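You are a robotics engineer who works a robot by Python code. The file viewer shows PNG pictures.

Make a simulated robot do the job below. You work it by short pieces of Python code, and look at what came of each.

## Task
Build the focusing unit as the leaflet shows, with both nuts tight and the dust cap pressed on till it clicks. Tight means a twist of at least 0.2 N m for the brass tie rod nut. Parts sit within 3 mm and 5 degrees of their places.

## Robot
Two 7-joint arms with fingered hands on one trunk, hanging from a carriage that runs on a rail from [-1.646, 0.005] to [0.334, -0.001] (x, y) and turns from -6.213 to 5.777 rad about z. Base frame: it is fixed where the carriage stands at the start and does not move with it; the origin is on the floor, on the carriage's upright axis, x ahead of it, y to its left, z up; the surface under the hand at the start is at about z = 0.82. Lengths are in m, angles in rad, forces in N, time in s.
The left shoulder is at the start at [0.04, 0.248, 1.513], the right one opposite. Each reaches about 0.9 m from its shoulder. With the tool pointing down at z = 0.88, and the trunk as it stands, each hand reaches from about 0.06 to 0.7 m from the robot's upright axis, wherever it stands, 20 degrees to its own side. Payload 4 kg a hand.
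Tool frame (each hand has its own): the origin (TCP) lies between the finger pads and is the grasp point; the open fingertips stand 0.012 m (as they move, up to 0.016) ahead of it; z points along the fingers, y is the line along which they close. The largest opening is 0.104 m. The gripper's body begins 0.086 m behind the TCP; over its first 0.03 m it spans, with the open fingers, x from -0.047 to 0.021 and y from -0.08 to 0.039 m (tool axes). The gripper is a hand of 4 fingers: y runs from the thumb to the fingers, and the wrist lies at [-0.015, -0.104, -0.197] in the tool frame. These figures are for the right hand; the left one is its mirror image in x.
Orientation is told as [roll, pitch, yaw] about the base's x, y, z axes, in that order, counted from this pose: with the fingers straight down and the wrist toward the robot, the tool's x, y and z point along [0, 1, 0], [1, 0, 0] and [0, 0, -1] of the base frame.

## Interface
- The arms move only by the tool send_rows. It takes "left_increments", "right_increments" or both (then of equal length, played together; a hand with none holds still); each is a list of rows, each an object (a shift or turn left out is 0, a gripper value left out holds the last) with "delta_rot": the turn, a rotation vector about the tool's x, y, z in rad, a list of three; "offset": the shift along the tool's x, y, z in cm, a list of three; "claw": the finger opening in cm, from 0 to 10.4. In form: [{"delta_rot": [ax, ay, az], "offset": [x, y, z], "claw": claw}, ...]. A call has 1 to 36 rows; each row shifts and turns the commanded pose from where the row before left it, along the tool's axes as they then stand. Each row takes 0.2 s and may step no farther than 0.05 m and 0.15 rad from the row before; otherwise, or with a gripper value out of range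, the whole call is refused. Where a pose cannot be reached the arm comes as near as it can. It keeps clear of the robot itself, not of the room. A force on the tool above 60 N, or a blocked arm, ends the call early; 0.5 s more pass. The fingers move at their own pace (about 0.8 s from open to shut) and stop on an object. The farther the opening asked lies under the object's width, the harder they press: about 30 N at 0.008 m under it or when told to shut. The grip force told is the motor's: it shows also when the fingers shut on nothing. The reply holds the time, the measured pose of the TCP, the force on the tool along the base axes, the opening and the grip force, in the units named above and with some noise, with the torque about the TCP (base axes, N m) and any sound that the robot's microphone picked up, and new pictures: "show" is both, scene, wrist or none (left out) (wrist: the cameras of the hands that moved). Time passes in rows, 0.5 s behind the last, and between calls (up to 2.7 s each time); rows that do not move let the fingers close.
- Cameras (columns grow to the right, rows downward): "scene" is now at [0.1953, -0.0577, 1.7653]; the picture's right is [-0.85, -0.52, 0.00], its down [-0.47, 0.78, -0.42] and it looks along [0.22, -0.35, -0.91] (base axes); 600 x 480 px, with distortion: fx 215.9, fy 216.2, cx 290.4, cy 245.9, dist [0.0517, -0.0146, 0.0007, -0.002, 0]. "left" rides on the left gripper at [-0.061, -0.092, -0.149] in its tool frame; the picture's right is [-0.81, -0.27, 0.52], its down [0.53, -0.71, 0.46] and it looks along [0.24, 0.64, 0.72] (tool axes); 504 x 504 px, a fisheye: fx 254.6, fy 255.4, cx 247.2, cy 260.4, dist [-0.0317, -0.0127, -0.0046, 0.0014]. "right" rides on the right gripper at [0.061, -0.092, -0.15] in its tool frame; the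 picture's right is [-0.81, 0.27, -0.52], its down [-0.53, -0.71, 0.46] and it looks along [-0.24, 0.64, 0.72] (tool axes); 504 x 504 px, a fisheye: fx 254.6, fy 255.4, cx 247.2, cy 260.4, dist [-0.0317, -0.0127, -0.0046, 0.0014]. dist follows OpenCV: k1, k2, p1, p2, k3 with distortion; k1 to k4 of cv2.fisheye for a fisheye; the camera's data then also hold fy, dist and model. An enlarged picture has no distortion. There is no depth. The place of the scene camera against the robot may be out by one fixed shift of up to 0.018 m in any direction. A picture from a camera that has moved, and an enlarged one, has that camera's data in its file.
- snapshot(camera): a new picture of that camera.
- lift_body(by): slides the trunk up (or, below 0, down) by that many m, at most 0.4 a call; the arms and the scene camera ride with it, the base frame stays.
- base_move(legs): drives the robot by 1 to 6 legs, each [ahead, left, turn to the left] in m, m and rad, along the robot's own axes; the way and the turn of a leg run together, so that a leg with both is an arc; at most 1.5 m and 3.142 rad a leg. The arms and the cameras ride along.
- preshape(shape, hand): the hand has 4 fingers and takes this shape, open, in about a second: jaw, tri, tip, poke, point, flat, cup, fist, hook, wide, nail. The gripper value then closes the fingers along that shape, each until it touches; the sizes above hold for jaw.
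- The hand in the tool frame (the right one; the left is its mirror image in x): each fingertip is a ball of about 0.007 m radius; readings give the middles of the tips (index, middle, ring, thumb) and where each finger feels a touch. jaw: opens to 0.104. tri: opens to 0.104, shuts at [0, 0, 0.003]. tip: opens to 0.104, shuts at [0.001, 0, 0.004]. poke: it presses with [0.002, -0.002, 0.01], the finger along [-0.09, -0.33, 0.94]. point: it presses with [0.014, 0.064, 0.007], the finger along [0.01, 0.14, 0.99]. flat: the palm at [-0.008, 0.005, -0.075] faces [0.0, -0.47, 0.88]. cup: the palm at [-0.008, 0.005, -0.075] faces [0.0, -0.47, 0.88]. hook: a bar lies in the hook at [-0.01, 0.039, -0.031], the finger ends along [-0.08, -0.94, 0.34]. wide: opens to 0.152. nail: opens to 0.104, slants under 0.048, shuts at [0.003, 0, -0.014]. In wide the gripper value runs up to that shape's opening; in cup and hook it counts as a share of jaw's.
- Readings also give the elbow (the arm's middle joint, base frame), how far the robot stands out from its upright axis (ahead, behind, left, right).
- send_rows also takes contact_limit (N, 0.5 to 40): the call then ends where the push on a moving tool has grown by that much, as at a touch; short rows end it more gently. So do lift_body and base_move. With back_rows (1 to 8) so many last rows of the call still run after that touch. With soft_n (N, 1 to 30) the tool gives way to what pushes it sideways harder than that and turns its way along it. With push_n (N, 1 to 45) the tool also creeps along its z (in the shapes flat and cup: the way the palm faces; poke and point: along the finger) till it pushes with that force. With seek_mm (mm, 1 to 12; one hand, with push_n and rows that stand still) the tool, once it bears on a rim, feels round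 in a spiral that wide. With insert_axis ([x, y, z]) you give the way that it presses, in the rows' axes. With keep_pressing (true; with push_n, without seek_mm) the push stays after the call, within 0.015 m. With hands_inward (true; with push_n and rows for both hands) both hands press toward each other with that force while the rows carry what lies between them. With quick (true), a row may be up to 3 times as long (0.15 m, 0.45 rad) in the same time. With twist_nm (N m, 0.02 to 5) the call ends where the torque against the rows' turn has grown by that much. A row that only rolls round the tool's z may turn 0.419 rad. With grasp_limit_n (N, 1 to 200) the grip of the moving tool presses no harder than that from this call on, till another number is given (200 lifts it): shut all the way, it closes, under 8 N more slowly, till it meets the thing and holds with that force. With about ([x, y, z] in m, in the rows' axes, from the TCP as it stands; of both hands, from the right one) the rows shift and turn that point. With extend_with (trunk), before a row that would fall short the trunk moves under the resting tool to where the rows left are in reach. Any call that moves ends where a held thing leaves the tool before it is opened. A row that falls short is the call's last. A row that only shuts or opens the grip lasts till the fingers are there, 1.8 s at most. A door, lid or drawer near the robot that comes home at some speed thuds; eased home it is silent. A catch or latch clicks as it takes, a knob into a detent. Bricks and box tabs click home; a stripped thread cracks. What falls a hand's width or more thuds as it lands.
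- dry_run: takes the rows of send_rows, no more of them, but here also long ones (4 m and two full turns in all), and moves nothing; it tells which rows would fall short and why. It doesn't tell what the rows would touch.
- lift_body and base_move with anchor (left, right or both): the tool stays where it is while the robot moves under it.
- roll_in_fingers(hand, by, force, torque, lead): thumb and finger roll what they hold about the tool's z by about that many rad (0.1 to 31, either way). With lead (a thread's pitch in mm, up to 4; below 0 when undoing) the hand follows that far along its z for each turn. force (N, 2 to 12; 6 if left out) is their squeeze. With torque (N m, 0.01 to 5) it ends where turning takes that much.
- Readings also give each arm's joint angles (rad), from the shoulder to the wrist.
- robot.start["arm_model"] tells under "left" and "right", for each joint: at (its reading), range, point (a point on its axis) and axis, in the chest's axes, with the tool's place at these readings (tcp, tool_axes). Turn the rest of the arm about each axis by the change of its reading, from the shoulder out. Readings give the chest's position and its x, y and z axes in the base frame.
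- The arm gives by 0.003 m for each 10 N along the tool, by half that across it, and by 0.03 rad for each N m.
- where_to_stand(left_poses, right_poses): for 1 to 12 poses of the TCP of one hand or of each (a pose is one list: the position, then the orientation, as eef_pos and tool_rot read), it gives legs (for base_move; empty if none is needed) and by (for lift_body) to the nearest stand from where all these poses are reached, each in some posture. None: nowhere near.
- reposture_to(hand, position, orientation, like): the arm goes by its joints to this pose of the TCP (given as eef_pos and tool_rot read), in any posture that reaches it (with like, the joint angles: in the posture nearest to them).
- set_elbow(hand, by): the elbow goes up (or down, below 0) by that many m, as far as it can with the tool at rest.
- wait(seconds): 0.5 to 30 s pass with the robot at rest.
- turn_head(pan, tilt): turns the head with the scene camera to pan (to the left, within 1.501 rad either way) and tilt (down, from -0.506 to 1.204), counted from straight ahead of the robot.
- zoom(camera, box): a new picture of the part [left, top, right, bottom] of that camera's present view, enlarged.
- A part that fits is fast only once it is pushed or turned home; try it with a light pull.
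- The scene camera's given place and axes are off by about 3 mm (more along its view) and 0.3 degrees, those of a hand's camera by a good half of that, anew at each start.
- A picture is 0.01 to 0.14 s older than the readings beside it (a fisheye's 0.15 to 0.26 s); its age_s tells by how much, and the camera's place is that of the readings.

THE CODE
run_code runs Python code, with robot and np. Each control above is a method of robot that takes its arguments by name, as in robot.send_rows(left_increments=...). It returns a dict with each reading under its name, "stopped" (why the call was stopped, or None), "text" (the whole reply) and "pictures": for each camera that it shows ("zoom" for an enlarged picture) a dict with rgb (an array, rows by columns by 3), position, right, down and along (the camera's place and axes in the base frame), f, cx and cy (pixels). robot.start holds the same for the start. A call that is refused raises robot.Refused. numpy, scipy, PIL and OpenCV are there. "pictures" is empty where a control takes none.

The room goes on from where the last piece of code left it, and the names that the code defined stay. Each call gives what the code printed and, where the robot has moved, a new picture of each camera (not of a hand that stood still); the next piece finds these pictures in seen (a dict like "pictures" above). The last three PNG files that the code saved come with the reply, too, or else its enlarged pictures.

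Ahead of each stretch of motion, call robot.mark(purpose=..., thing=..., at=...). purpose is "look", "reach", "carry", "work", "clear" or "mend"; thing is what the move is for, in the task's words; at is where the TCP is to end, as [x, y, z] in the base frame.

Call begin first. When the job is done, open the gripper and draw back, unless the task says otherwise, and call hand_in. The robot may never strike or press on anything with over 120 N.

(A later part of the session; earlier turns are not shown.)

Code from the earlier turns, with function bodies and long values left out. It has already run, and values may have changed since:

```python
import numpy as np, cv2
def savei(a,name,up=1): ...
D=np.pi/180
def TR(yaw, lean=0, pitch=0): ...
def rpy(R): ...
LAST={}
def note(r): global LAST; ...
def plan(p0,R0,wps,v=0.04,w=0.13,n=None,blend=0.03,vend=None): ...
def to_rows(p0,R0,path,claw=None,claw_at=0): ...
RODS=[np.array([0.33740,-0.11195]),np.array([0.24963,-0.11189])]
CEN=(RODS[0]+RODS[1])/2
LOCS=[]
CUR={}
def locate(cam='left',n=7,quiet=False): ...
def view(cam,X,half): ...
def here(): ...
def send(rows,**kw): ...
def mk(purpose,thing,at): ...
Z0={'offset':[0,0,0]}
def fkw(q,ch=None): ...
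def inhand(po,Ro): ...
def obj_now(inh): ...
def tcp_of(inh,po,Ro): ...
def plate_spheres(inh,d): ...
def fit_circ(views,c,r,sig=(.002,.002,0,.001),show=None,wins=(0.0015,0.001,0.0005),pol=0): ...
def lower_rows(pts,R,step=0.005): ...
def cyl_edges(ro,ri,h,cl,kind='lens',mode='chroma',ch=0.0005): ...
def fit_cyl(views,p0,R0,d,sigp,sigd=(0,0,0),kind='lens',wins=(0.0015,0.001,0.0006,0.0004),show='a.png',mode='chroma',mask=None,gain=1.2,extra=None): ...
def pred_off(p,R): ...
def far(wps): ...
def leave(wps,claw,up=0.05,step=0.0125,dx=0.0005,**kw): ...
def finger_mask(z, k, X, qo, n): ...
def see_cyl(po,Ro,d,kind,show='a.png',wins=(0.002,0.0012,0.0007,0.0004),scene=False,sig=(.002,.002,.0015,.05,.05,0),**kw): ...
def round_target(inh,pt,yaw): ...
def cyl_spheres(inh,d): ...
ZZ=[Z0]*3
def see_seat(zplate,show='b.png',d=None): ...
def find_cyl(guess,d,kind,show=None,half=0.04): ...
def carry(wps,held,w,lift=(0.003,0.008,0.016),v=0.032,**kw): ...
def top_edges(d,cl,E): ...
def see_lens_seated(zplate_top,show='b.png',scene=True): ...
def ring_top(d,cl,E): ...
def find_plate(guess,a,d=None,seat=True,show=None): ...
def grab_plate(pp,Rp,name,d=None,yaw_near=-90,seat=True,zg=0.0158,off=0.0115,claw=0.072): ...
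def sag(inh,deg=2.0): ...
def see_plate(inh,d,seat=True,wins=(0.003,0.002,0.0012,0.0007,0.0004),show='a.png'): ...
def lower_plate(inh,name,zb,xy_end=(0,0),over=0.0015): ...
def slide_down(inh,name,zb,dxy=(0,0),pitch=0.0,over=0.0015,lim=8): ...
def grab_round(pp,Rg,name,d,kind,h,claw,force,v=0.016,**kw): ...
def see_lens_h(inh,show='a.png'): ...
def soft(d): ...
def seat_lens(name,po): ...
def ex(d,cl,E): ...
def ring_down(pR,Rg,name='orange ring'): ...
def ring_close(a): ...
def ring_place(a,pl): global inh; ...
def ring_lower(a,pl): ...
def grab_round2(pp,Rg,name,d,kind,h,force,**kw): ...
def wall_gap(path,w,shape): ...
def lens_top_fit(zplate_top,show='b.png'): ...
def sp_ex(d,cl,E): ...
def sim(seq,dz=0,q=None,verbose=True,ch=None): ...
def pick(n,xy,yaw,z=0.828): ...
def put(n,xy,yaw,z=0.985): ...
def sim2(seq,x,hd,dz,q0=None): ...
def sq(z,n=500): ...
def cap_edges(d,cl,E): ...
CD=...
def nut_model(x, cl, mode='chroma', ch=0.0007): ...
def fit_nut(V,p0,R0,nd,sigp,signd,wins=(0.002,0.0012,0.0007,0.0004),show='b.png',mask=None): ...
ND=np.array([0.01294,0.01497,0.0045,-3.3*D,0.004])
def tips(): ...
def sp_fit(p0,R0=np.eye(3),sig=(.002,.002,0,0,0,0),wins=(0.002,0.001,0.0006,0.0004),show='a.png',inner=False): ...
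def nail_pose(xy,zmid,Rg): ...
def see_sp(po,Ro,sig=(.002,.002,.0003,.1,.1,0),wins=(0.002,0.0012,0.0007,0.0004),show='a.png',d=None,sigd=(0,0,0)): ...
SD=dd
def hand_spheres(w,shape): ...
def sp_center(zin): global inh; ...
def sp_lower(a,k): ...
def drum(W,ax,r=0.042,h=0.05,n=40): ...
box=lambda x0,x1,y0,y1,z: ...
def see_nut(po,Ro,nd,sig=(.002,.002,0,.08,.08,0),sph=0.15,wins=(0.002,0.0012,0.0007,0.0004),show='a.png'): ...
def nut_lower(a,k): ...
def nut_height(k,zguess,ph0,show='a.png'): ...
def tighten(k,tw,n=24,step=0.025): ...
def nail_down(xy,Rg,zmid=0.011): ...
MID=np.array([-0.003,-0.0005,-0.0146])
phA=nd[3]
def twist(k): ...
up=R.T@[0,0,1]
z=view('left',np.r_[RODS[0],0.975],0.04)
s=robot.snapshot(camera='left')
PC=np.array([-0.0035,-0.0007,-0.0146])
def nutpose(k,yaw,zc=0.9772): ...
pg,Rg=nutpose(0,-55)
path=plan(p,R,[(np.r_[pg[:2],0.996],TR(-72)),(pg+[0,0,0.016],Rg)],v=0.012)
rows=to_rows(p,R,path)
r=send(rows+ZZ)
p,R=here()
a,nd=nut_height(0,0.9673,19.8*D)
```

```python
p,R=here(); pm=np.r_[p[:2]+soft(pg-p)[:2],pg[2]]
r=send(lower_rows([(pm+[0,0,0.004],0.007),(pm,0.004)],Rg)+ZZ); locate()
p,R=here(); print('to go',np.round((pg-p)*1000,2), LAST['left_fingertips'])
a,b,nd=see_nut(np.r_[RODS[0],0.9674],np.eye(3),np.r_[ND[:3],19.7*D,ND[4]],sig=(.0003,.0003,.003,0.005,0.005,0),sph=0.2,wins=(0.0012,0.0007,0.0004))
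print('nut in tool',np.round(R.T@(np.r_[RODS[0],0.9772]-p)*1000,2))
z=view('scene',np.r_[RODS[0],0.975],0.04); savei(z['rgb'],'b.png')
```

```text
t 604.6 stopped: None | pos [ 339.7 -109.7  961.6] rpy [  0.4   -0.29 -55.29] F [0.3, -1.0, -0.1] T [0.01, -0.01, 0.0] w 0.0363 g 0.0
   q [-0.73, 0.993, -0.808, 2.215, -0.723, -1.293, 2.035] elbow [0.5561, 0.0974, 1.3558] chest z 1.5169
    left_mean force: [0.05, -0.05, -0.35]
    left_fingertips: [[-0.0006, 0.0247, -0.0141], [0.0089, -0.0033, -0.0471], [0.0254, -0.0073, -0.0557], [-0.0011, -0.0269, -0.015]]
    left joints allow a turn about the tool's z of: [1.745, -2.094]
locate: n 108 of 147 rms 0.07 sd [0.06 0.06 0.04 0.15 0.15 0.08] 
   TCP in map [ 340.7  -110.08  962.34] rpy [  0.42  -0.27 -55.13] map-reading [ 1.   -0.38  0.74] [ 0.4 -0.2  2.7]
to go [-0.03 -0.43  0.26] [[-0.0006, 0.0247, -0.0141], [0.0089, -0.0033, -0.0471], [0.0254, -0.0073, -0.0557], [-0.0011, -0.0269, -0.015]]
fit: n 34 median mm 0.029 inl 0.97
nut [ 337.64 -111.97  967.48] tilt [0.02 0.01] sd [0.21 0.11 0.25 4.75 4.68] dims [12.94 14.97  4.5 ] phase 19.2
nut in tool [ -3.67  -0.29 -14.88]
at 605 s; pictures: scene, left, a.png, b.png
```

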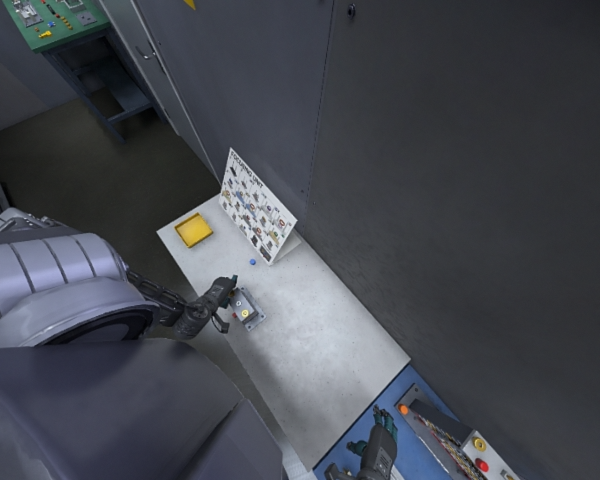

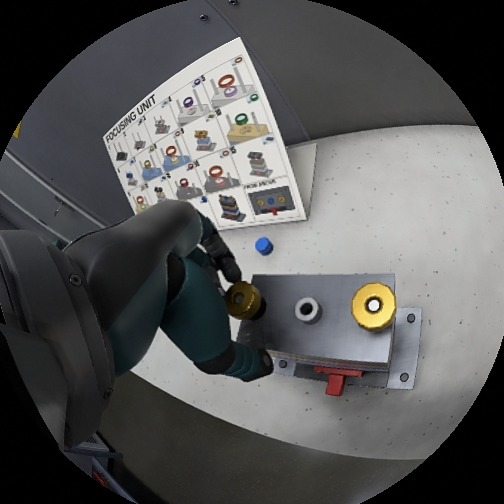

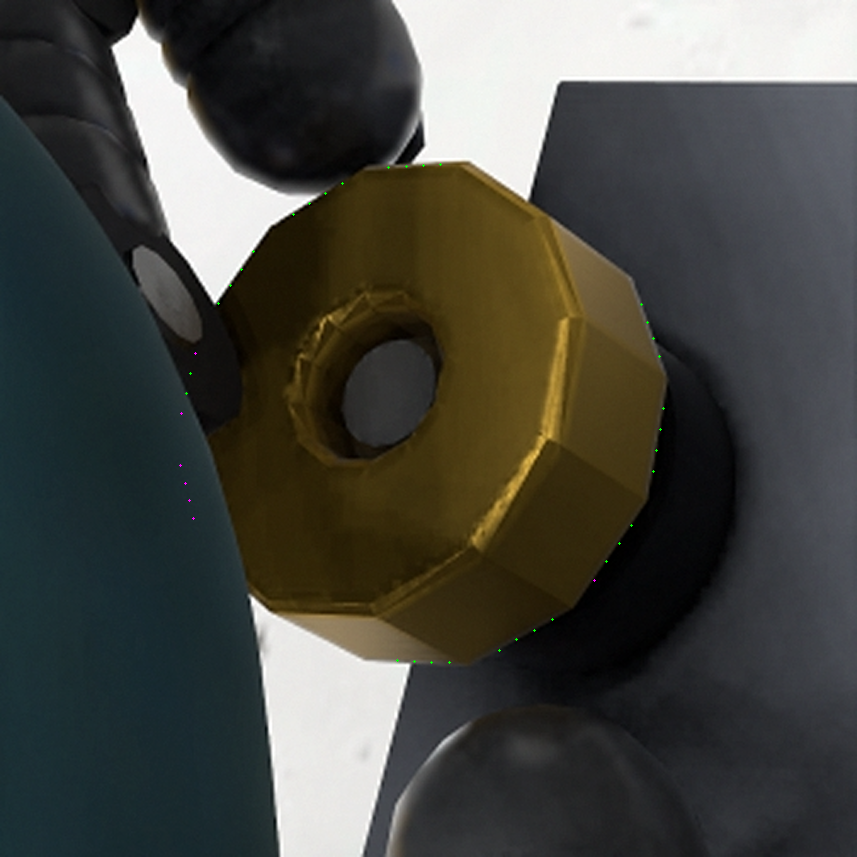

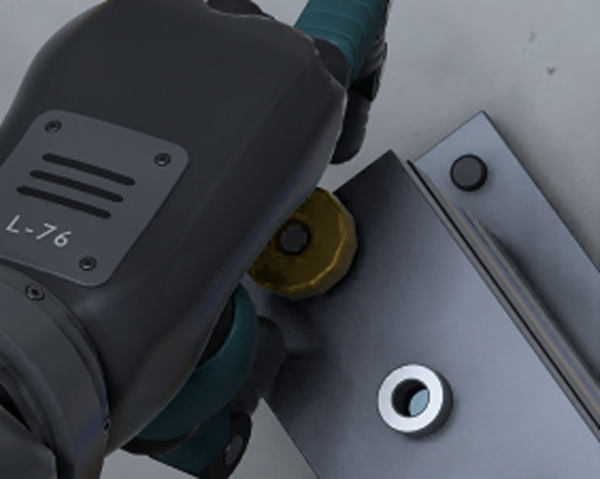

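```python
mk('work','brass tie rod nut (left)',pg)
r=robot.roll_in_fingers(hand='left',by=3.2,force=12,torque=0.3,lead=1.25); note(r); print(r['text'])
locate()
p,R=here()
print('nut in tool',np.round(R.T@(np.r_[RODS[0],0.9772]-p)*1000,2))
for ph in (19.7,9.7,-0.3):
    a,b,nd=see_nut(np.r_[RODS[0],0.9673],np.eye(3),np.r_[ND[:3],ph*D,ND[4]],sig=(.0003,.0003,.001,0.005,0.005,0),sph=0.2,wins=(0.002,0.0012,0.0007,0.0004),show=f'n{int(ph)}.png')
```

```text
time_s: 625.8
left_eef_pos: [0.3392, -0.1115, 0.9641]
left_tool_rot: [0.003, -0.005, -0.96]
left_force: [0.4, 0.3, 0.4]
left_mean force: [0.52, -0.3, 0.0]
left_torque: [-0.03, 0.01, -0.01]
left_width: 0.0252
left_gripper_force: 0.0
left_shape: nail
left_fingertips: [[-0.0024, 0.0199, -0.0136], [0.0096, -0.0037, -0.0513], [0.0258, -0.0052, -0.0596], [-0.0029, -0.0208, -0.0151]]
left_joint angles: [-0.733, 0.997, -0.806, 2.22, -0.723, -1.293, 2.037]
left_elbow: [0.5598, 0.0967, 1.3559]
right_eef_pos: [-0.2041, -0.2028, 1.0207]
right_tool_rot: [0.0, 0.0, -1.523]
right_force: [0.4, 1.3, -0.1]
right_mean force: [-0.15, -0.09, 0.06]
right_torque: [0.0, -0.01, -0.02]
right_width: 0.1037
right_gripper_force: 0.0
right_shape: jaw
right_fingertips: [[0.006, 0.0586, 0.0031], [-0.0107, 0.0588, 0.004], [-0.0276, 0.0586, 0.0008], [-0.0005, -0.0585, 0.0012]]
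right_joint angles: [-1.148, 0.211, 0.065, 2.402, 0.028, -0.613, 0.197]
right_elbow: [-0.2706, 0.2237, 1.3564]
trunk travel left (down, up): [-0.639, 0.124]
robot x, y, heading: [0.0576, 0.0037, -1.518]
stands out: [0.271, 0.307, 0.588, 0.378]
chest position: [0.055, -0.0003, 1.5169]
chest axes: [[0.0468, -0.9989, 0.0], [0.9989, 0.0468, 0.0], [0.0, 0.0, 1.0]]
head pan, tilt: [0.85, 1.201]
fingers rolled: 3.194
strokes: 9
locate: n 111 of 148 rms 0.074 sd [0.05 0.06 0.04 0.15 0.15 0.08] 
   TCP in map [ 340.66 -110.17  963.89] rpy [  0.26  -0.25 -55.06] map-reading [ 1.46  1.33 -0.21] [ 1.4 -0.9 -0.9]
nut in tool [ -3.63  -0.35 -13.33]
fit: n 25 median mm 0.037 inl 0.96
nut [ 337.51 -112.04  967.48] tilt [ 0.1  -0.02] sd [0.22 0.13 0.28 4.84 5.31] dims [12.94 14.97  4.5 ] phase 17.2
fit: n 25 median mm 0.027 inl 0.96
nut [ 337.56 -112.08  967.39] tilt [ 0.08 -0.03] sd [0.22 0.13 0.27 4.86 4.98] dims [12.94 14.97  4.5 ] phase 17.1
fit: n 29 median mm 0.028 inl 0.97
nut [ 337.54 -112.04  967.42] tilt [ 0.1  -0.01] sd [0.23 0.13 0.29 4.64 5.34] dims [12.94 14.97  4.5 ] phase -12.5
at 626 s; pictures: scene, left, n19.png, n9.png, n0.png
```

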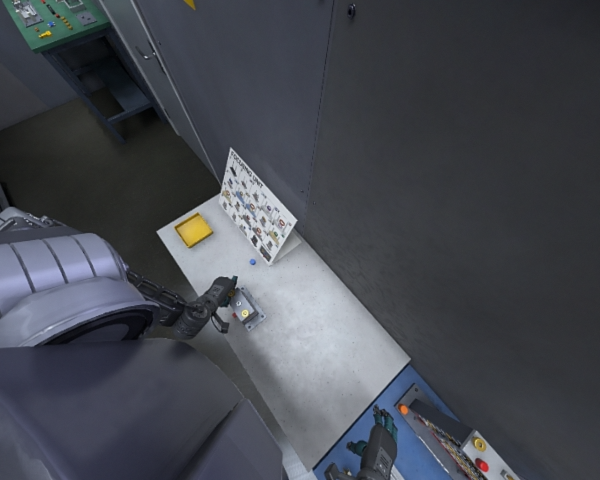

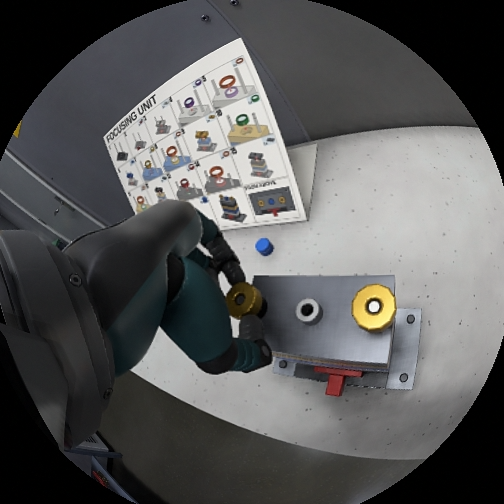

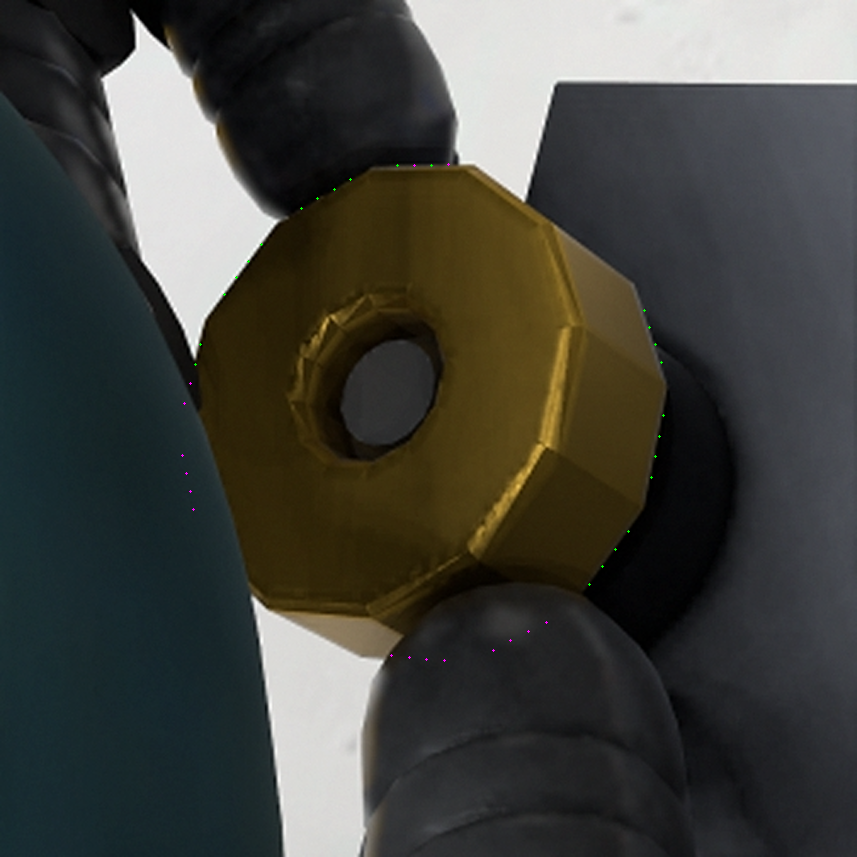

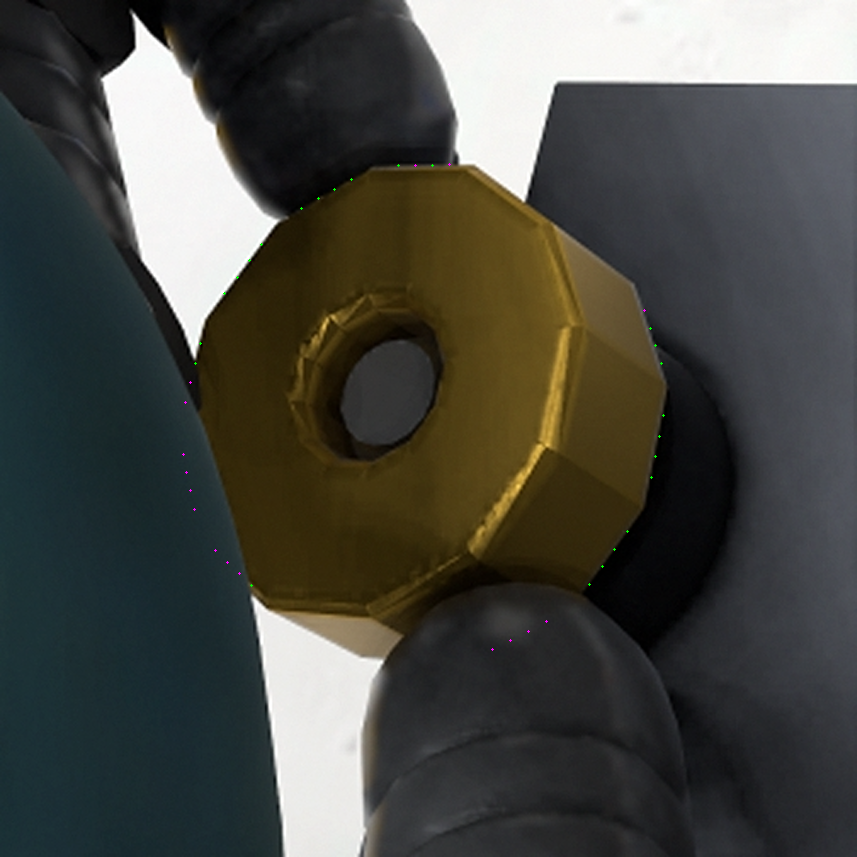

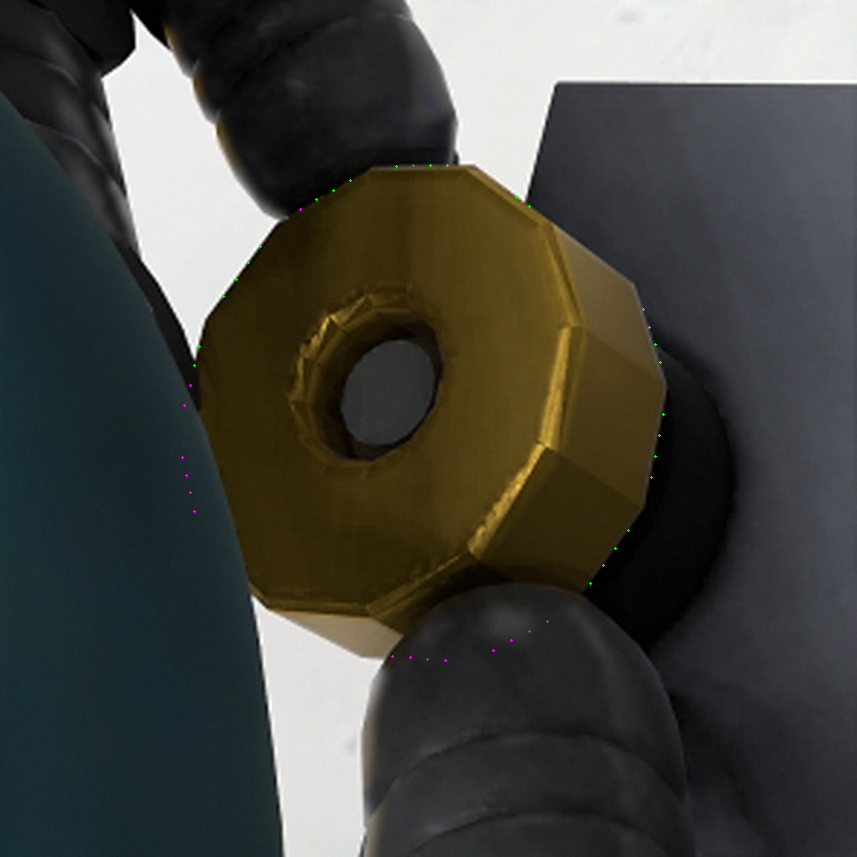

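```python
PH={0:17.2*D,1:22.4*D}
def nstate(k,see=True,show='a.png'):
    n0=len(LOCS); cur=CUR['left']
    p,R=here(); F=np.array(LAST.get('left_mean force',LAST['left_force'])); t=np.array(LAST['left_fingertips'])
    print('  twist',twist(k),'Ftool',np.round(R.T@F,1),'yaw',round(rpy(R)[2]/D,1),'rod in tool',np.round((R.T@(np.r_[RODS[k],p[2]+0.0146]-p))[:2]*1000,2),'index',np.round(t[0]*1000,1),'thumb',np.round(t[3]*1000,1),'w',LAST['left_width'],'g',LAST['left_gripper_force'])
    if see:
        a,b,nd=see_nut(np.r_[RODS[k],0.9673],np.eye(3),np.r_[ND[:3],PH[k],ND[4]],sig=(.001,.001,.001,0.005,0.005,0),sph=0.2,wins=(0.002,0.0012,0.0007,0.0004),show=show); PH[k]=nd[3]
        print('  nut seen in tool',np.round((R.T@(a+[0,0,0.0098]-p))*1000,2))
r=send([{'claw':0.0},Z0,Z0],grasp_limit_n=26); locate(); nstate(0)
print([l for l in LAST['text'].split('\n') if 'touch' in l or 'feel' in l])
```

```text
t 627.3 stopped: None | pos [ 342.6 -107.9  962.8] rpy [  0.46  -0.34 -55.06] F [5.9, 3.4, 0.2] T [-0.09, 0.06, 0.02] w 0.0169 g 26.2
   q [-0.735, 1.0, -0.806, 2.218, -0.724, -1.293, 2.044] elbow [0.5639, 0.0966, 1.3597] chest z 1.5154
    left_mean force: [1.48, 1.36, 0.17]
    left_fingertips: [[-0.0032, 0.0155, -0.0146], [0.0096, -0.0053, -0.0556], [0.0253, -0.0063, -0.0635], [-0.0002, -0.0166, -0.0155]]
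    left_touch: [[-0.0047, 0.0101, -0.0135], -, -, [-0.0028, -0.0122, -0.0162]]
    left joints allow a turn about the tool's z of: [1.745, -2.094]
locate: n 108 of 142 rms 0.084 sd [0.06 0.06 0.05 0.16 0.16 0.08] 
   TCP in map [ 341.9  -108.79  963.43] rpy [  0.3   -0.3  -54.97] map-reading [-0.7  -0.89  0.63] [-0.9  2.7  1.6]
  twist 0.017 Ftool [ 2.  -0.3 -0.2] yaw -55.0 rod in tool [-5.42  0.08] index [ -3.2  15.5 -14.6] thumb [ -0.2 -16.6 -15.5] w 0.0169 g 26.2
fit: n 31 median mm 0.042 inl 0.97
nut [ 337.5  -111.79  967.42] tilt [0.03 0.11] sd [0.24 0.12 0.28 6.05 4.7 ] dims [12.94 14.97  4.5 ] phase 17.7
  nut seen in tool [ -5.26   0.   -13.81]
['left_touch: [[-0.0047, 0.0101, -0.0135], -, -, [-0.0028, -0.0122, -0.0162]]']
at 627 s; pictures: scene, left, a.png
```

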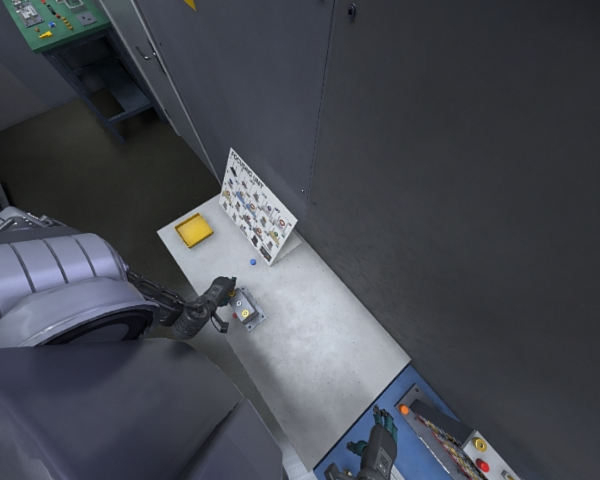

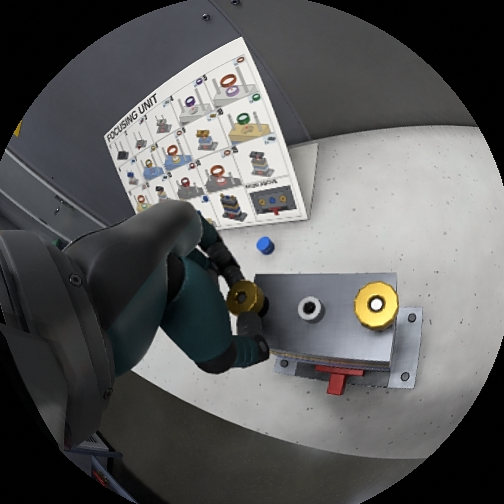

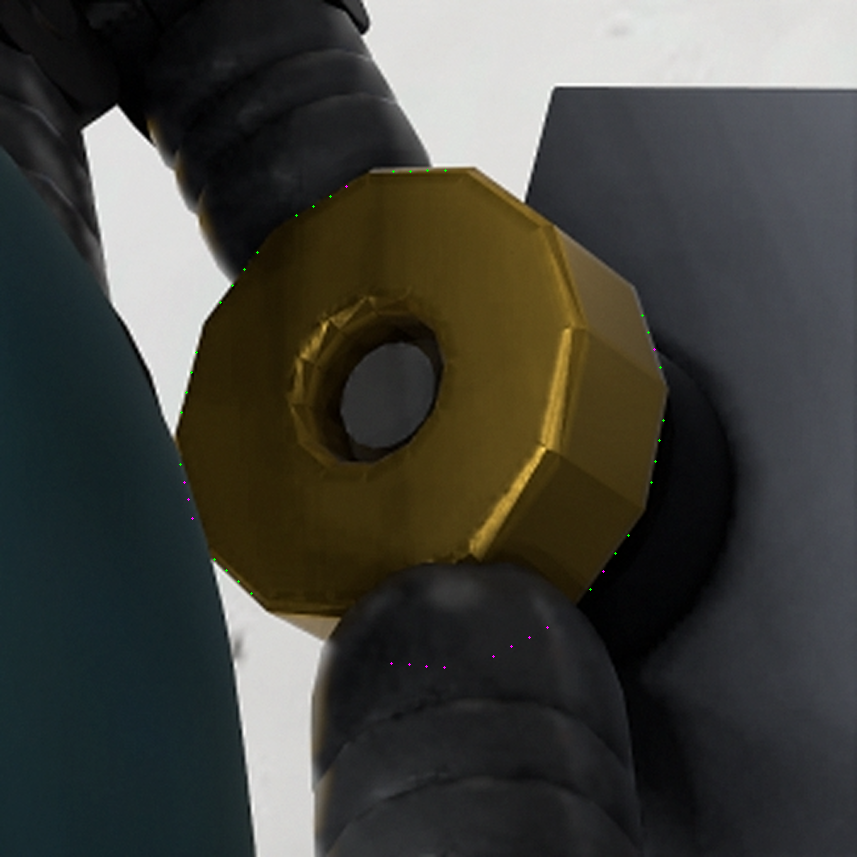

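```python
r=robot.wait(seconds=0.5); note(r); print(r['text'].split('right_eef_pos')[0]); locate(); nstate(0)
```

```text
time_s: 627.8
left_eef_pos: [0.343, -0.1074, 0.9629]
left_tool_rot: [0.008, -0.006, -0.961]
left_force: [6.6, 4.4, 0.3]
left_mean force: [6.58, 4.36, 0.13]
left_torque: [-0.08, 0.07, -0.02]
left_width: 0.016
left_gripper_force: 25.9
left_shape: nail
left_fingertips: [[-0.0032, 0.0155, -0.0146], [0.0091, -0.0026, -0.0585], [0.0246, -0.0035, -0.0664], [-0.0002, -0.0166, -0.0155]]
left_touch: [[-0.004, 0.0116, -0.0131], -, -, [-0.0022, -0.012, -0.0148]]
left_joint angles: [-0.737, 1.002, -0.806, 2.218, -0.724, -1.292, 2.046]
left_elbow: [0.5611, 0.0991, 1.3557]

locate: n 110 of 141 rms 0.088 sd [0.06 0.06 0.05 0.16 0.16 0.08] 
   TCP in map [ 344.13 -107.81  963.34] rpy [  0.4   -0.35 -54.98] map-reading [ 1.13 -0.41  0.44] [-0.7  0.8  1.4]
  twist -0.018 Ftool [ 7.9  0.2 -0.1] yaw -55.0 rod in tool [-7.79 -0.39] index [ -3.2  15.5 -14.6] thumb [ -0.2 -16.6 -15.5] w 0.016 g 25.9
fit: n 31 median mm 0.024 inl 1.0
nut [ 337.54 -111.92  967.33] tilt [-0.02  0.06] sd [0.21 0.1  0.25 5.13 4.77] dims [12.94 14.97  4.5 ] phase 17.2
  nut seen in tool [ -7.66  -0.33 -13.85]
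at 628 s; pictures: scene, a.png
```

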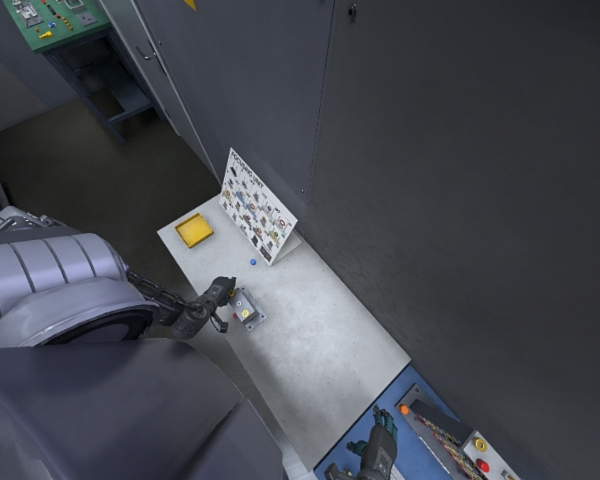

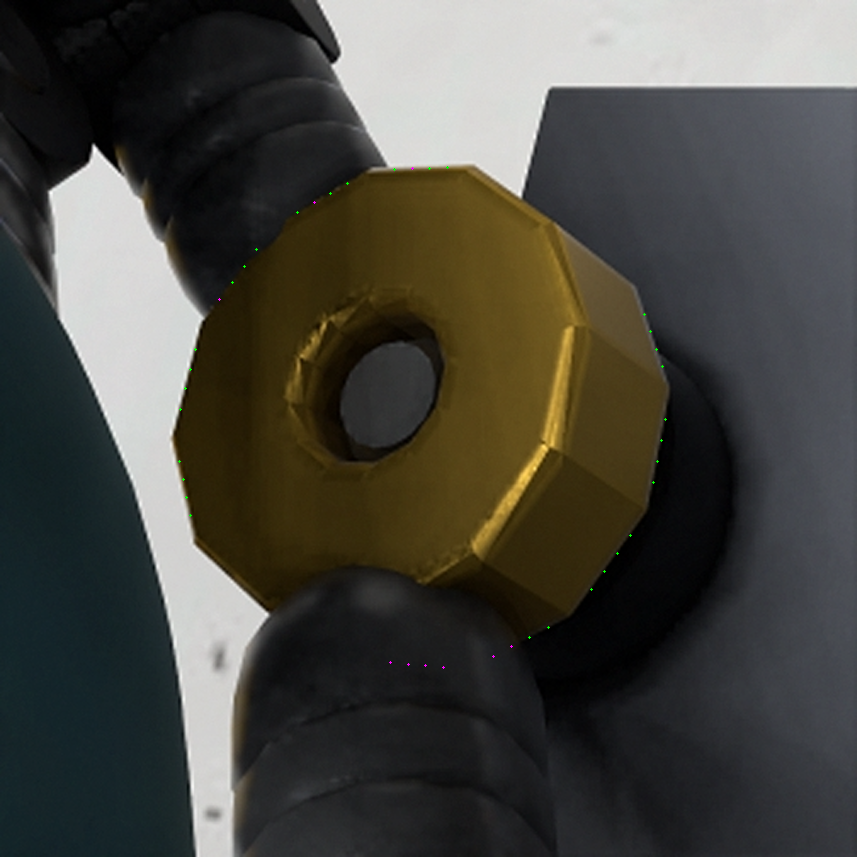

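```python
mk('mend','brass tie rod nut (left)',nutpose(0,-55)[0])
r=send([{'claw':3.1},{'offset':[-0.2,0,0.05]},Z0,Z0]); locate(); nstate(0)
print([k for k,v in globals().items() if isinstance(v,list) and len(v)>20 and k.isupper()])
```

```text
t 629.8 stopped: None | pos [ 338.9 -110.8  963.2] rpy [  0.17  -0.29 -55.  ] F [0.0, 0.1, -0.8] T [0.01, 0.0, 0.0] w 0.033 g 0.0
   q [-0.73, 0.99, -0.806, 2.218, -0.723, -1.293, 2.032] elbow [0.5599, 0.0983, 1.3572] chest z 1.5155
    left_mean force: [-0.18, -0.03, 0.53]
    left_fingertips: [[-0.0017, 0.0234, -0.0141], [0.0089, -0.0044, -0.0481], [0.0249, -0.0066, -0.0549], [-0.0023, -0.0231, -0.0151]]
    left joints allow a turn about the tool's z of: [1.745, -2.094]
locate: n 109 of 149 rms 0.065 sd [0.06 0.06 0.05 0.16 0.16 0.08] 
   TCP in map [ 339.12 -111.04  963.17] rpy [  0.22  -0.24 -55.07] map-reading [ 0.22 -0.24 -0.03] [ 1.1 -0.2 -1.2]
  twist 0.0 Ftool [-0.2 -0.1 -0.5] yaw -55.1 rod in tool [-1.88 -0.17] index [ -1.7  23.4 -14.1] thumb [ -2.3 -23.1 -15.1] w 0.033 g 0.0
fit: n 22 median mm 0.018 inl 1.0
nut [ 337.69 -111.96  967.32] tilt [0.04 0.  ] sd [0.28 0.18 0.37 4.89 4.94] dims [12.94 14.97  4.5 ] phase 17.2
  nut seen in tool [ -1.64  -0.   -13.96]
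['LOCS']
at 630 s; pictures: scene, left, a.png
```

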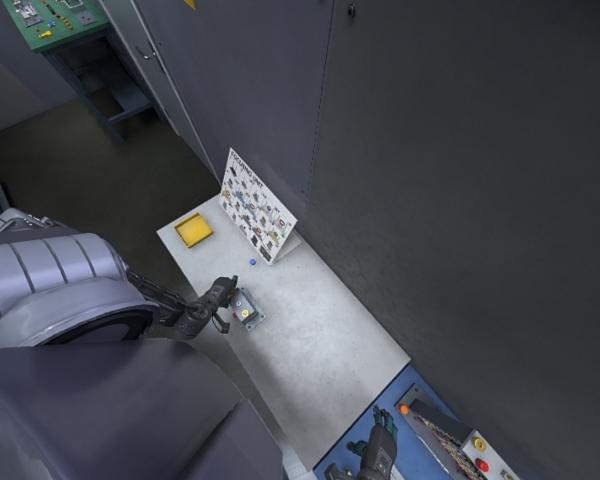

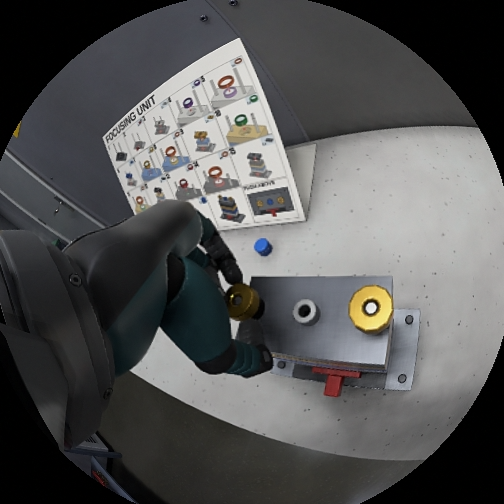

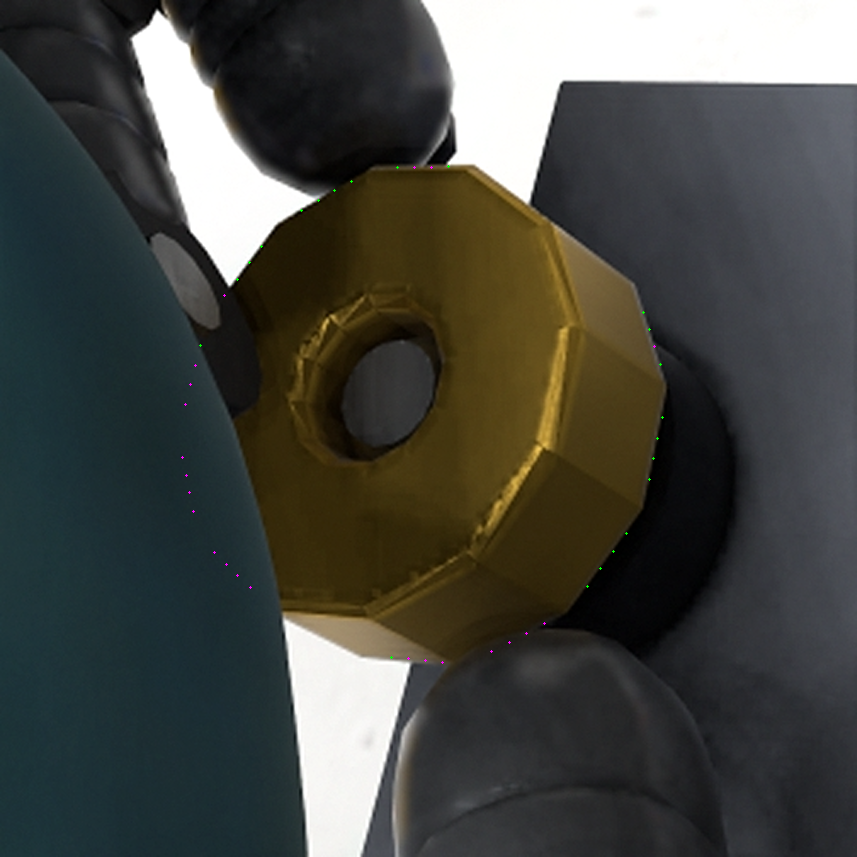

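```python
mk('work','brass tie rod nut (left)',here()[0])
r=send([{'claw':0.0},Z0,Z0,Z0],grasp_limit_n=22); locate(); nstate(0)
```

```text
t 631.6 stopped: None | pos [ 336.  -112.2  962.7] rpy [  0.06  -0.29 -55.  ] F [-5.1, -1.7, 0.3] T [0.03, -0.09, 0.01] w 0.0162 g 22.1
   q [-0.728, 0.986, -0.808, 2.22, -0.723, -1.295, 2.028] elbow [0.561, 0.0996, 1.3542] chest z 1.5157
    left_mean force: [-1.91, -1.05, 0.05]
    left_fingertips: [[-0.0056, 0.0145, -0.0147], [0.0093, -0.0023, -0.0582], [0.0254, -0.0053, -0.0651], [-0.0036, -0.0159, -0.0149]]
    left_touch: [[-0.0039, 0.011, -0.0149], -, -, [-0.0016, -0.0108, -0.0144]]
    left joints allow a turn about the tool's z of: [1.745, -2.094]
locate: n 107 of 137 rms 0.081 sd [0.06 0.07 0.05 0.19 0.18 0.09] 
   TCP in map [ 336.85 -112.2   963.39] rpy [  0.09  -0.23 -55.07] map-reading [ 0.85 -0.    0.69] [ 1.1  0.1 -1.2]
  twist 0.01 Ftool [-2.2 -0.2 -0.1] yaw -55.1 rod in tool [0.62 0.17] index [ -5.6  14.5 -14.7] thumb [ -3.6 -15.9 -14.9] w 0.0162 g 22.1
fit: n 13 median mm 0.019 inl 0.92
nut [ 337.5  -111.84  967.41] tilt [-0.    0.01] sd [0.43 0.26 0.56 4.97 4.84] dims [12.94 14.97  4.5 ] phase 17.2
  nut seen in tool [  0.77   0.13 -13.82]
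at 632 s; pictures: scene, left, a.png
```

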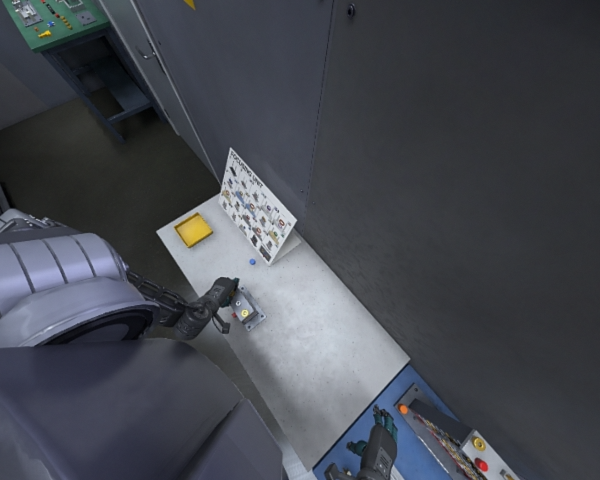

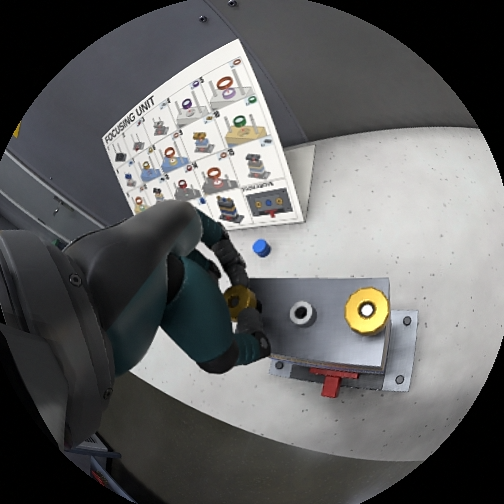

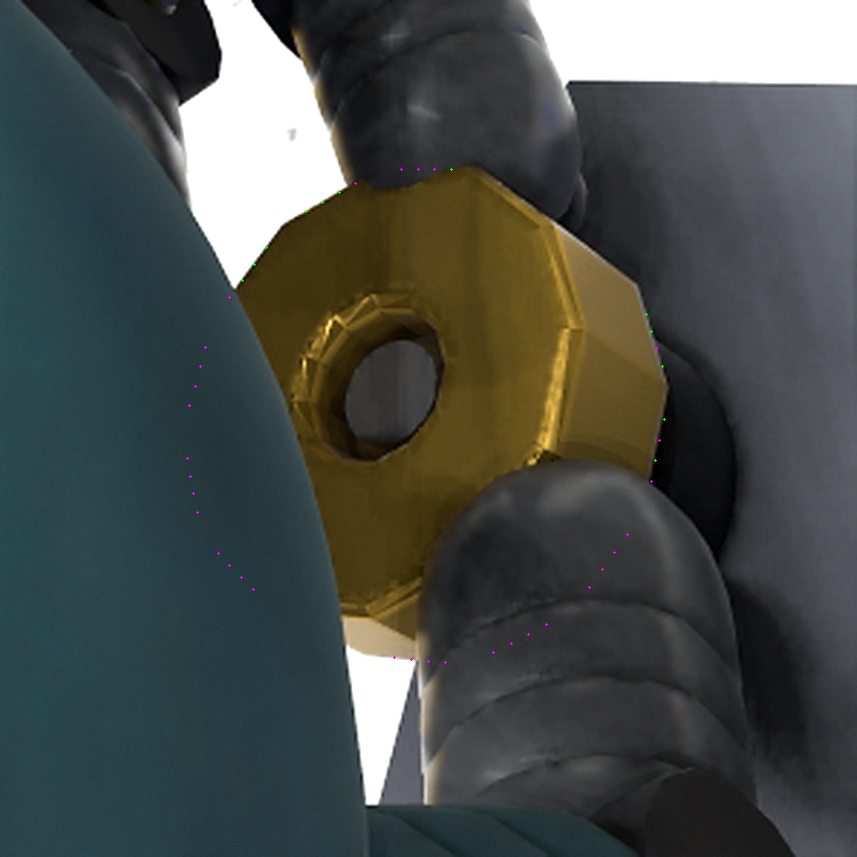

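```python
r=tighten(0,0.32,n=3,step=0.06); locate(); nstate(0)
print(LAST['left_force'],LAST['left_torque'])
```

```text
t 632.6 stopped: None | pos [ 336.4 -112.6  964.1] rpy [ 1.100e-01 -6.000e-02 -6.497e+01] F [-4.9, -3.5, 0.0] T [0.03, -0.11, 0.1] w 0.0153 g 21.8
   q [-0.723, 1.059, -0.831, 2.222, -0.759, -1.194, 1.976] elbow [0.5751, 0.0885, 1.3699] chest z 1.5156
    left_fingertips: [[-0.0056, 0.0145, -0.0147], [0.0093, -0.0023, -0.0582], [0.0251, -0.0051, -0.0663], [-0.0046, -0.017, -0.0146]]
    left_touch: [[-0.0039, 0.0105, -0.0146], -, -, [-0.003, -0.0106, -0.0151]]
    left joints allow a turn about the tool's z of: [1.571, -2.269]
locate: n 109 of 159 rms 0.086 sd [0.05 0.07 0.05 0.21 0.15 0.08] 
   TCP in map [ 336.24 -112.59  963.48] rpy [ 3.000e-01 -6.000e-02 -6.386e+01] map-reading [-0.16  0.01 -0.62] [ 1.4 -3.  19.4]
  twist 0.101 Ftool [-5.9  1.  -0. ] yaw -63.9 rod in tool [ 1.4  -0.05] index [ -5.6  14.5 -14.7] thumb [ -4.6 -17.  -14.6] w 0.0153 g 21.8
fit: n 13 median mm 0.013 inl 1.0
nut [ 337.56 -111.89  967.16] tilt [0.02 0.  ] sd [0.46 0.36 0.66 4.98 4.95] dims [12.94 14.97  4.5 ] phase 17.6
  nut seen in tool [  1.56  -0.04 -13.48]
[-4.9, -3.5, 0.0] [0.03, -0.11, 0.1]
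at 633 s; pictures: scene, left, a.png
```

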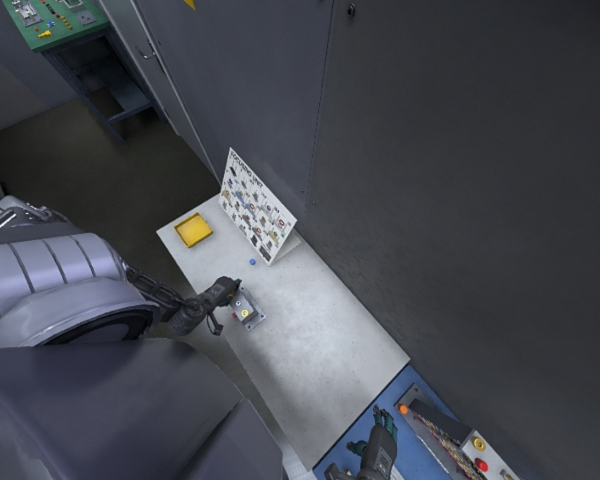

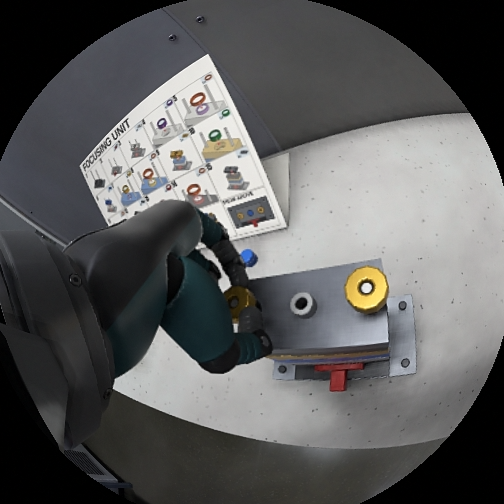

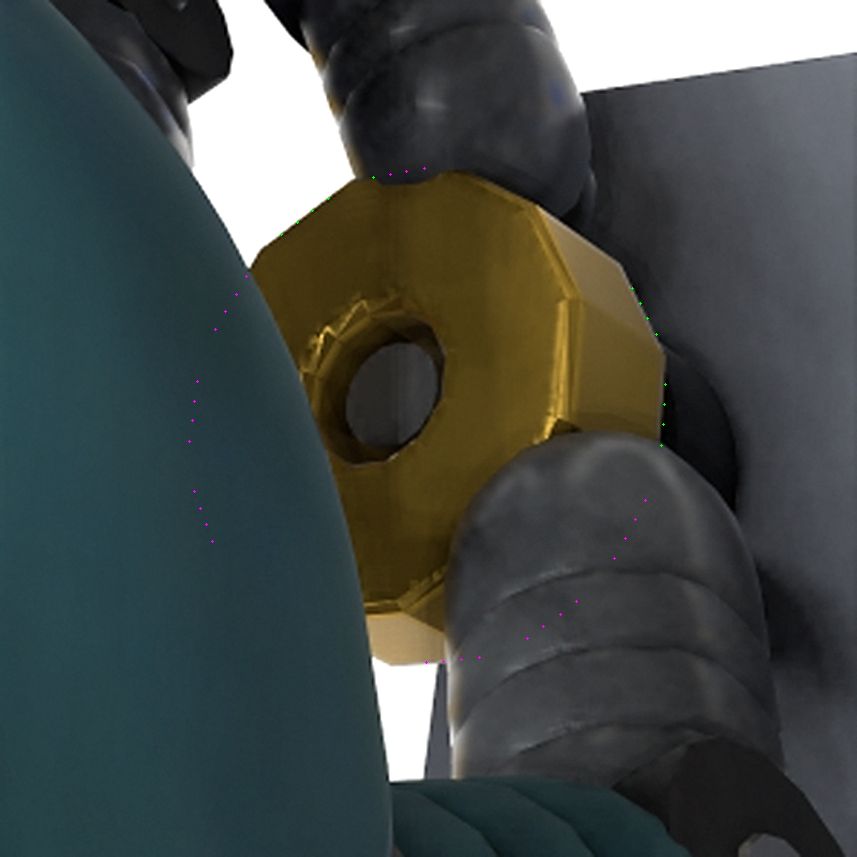

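```python
r=robot.wait(seconds=0.5); note(r); locate(); nstate(0)
print(LAST['left_force'],LAST['left_torque'],LAST['left_touch'])
```

```text
locate: n 136 of 178 rms 0.063 sd [0.04 0.05 0.04 0.14 0.11 0.06] 
   TCP in map [ 336.26 -112.62  963.53] rpy [ 4.000e-02 -7.000e-02 -6.502e+01] map-reading [-0.14 -0.02 -0.47] [-0.4  0.2 -0.8]
  twist 0.101 Ftool [-5.6  0.8 -0.2] yaw -65.0 rod in tool [ 1.33 -0.11] index [ -5.6  14.5 -14.7] thumb [ -5.5 -15.1 -14.4] w 0.0153 g 22.0
fit: n 12 median mm 0.015 inl 1.0
nut [ 337.66 -112.01  967.1 ] tilt [ 0.04 -0.  ] sd [0.46 0.38 0.68 4.98 5.06] dims [12.94 14.97  4.5 ] phase 17.1
  nut seen in tool [  1.53   0.05 -13.37]
[-4.5, -3.2, 0.2] [0.05, -0.09, 0.1] [[-0.0041, 0.0097, -0.015], None, None, [-0.0029, -0.0103, -0.0153]]
at 633 s; pictures: scene, a.png
```

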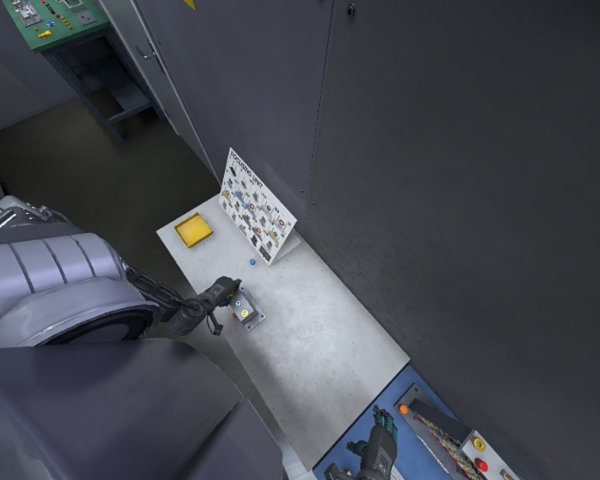

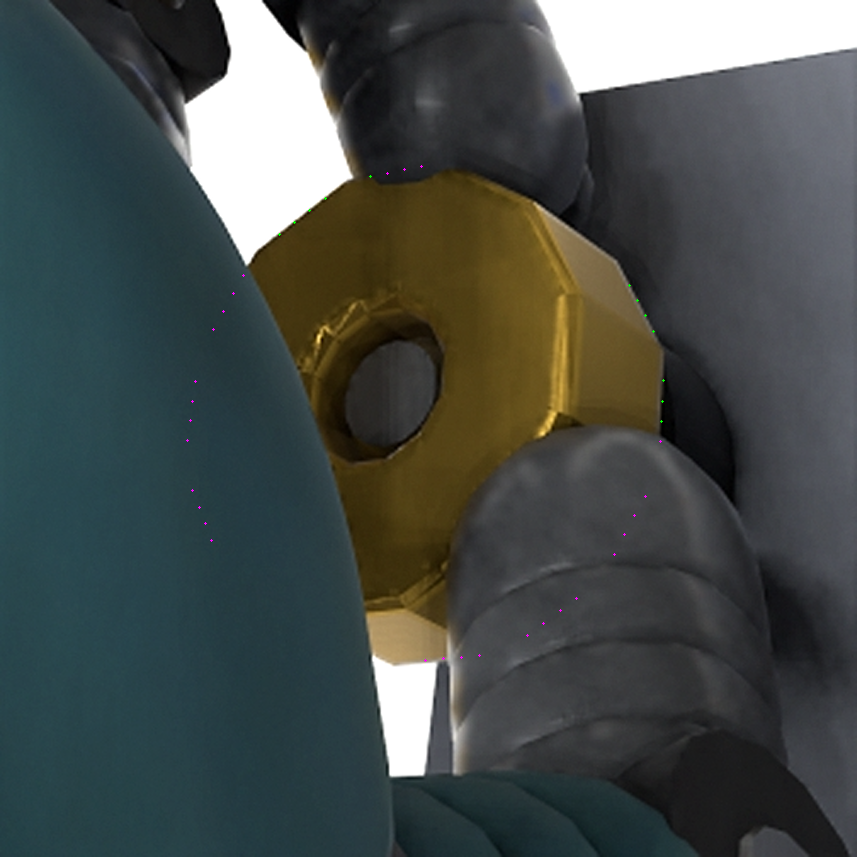

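```python
def turn_about(ab,ang,n,tw=None,**kw):
    p,R=here(); ax=R.T@[0,0,-1]
    if tw: kw['twist_nm']=tw
    return send([{'delta_rot':list(ax*ang/n)}]*n+[Z0],about=list(ab),**kw)
r=turn_about([-0.0056,0.0145,-0.0146],0.15,3,tw=0.25); locate(); nstate(0)
print(LAST['left_force'],LAST['left_torque'],LAST['left_touch'])
```

```text
t 634.3 stopped: None | pos [ 335.2 -113.2  963.5] rpy [ -0.17  -0.17 -73.91] F [-9.8, -4.1, 0.0] T [0.04, -0.17, 0.08] w 0.0154 g 21.8
   q [-0.717, 1.129, -0.846, 2.22, -0.794, -1.093, 1.941] elbow [0.5847, 0.0731, 1.3815] chest z 1.5171
    left_fingertips: [[-0.0019, 0.0138, -0.0147], [0.0094, -0.002, -0.0594], [0.0251, -0.0051, -0.0663], [-0.0073, -0.015, -0.0164]]
    left_touch: [[-0.0015, 0.0102, -0.0141], -, -, [-0.0034, -0.0124, -0.0156]]
    left joints allow a turn about the tool's z of: [1.396, -2.443]
locate: n 141 of 185 rms 0.089 sd [0.04 0.05 0.04 0.15 0.1  0.06] 
   TCP in map [ 337.24 -113.03  963.55] rpy [-1.700e-01 -5.000e-02 -7.377e+01] map-reading [2.04 0.17 0.05] [2.2 0.5 2.5]
  twist 0.07 Ftool [-10.6   1.2   0. ] yaw -73.8 rod in tool [ 0.42 -0.98] index [ -1.9  13.8 -14.7] thumb [ -7.3 -15.  -16.4] w 0.0154 g 21.8
fit: n 17 median mm 0.03 inl 1.0
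nut [ 337.68 -112.19  966.93] tilt [ 0.03 -0.05] sd [0.4  0.43 0.67 5.05 4.99] dims [12.94 14.97  4.5 ] phase 17.5
  nut seen in tool [  0.63  -0.68 -13.18]
[-9.8, -4.1, 0.0] [0.04, -0.17, 0.08] [[-0.0015, 0.0102, -0.0141], None, None, [-0.0034, -0.0124, -0.0156]]
at 634 s; pictures: scene, left, a.png
```

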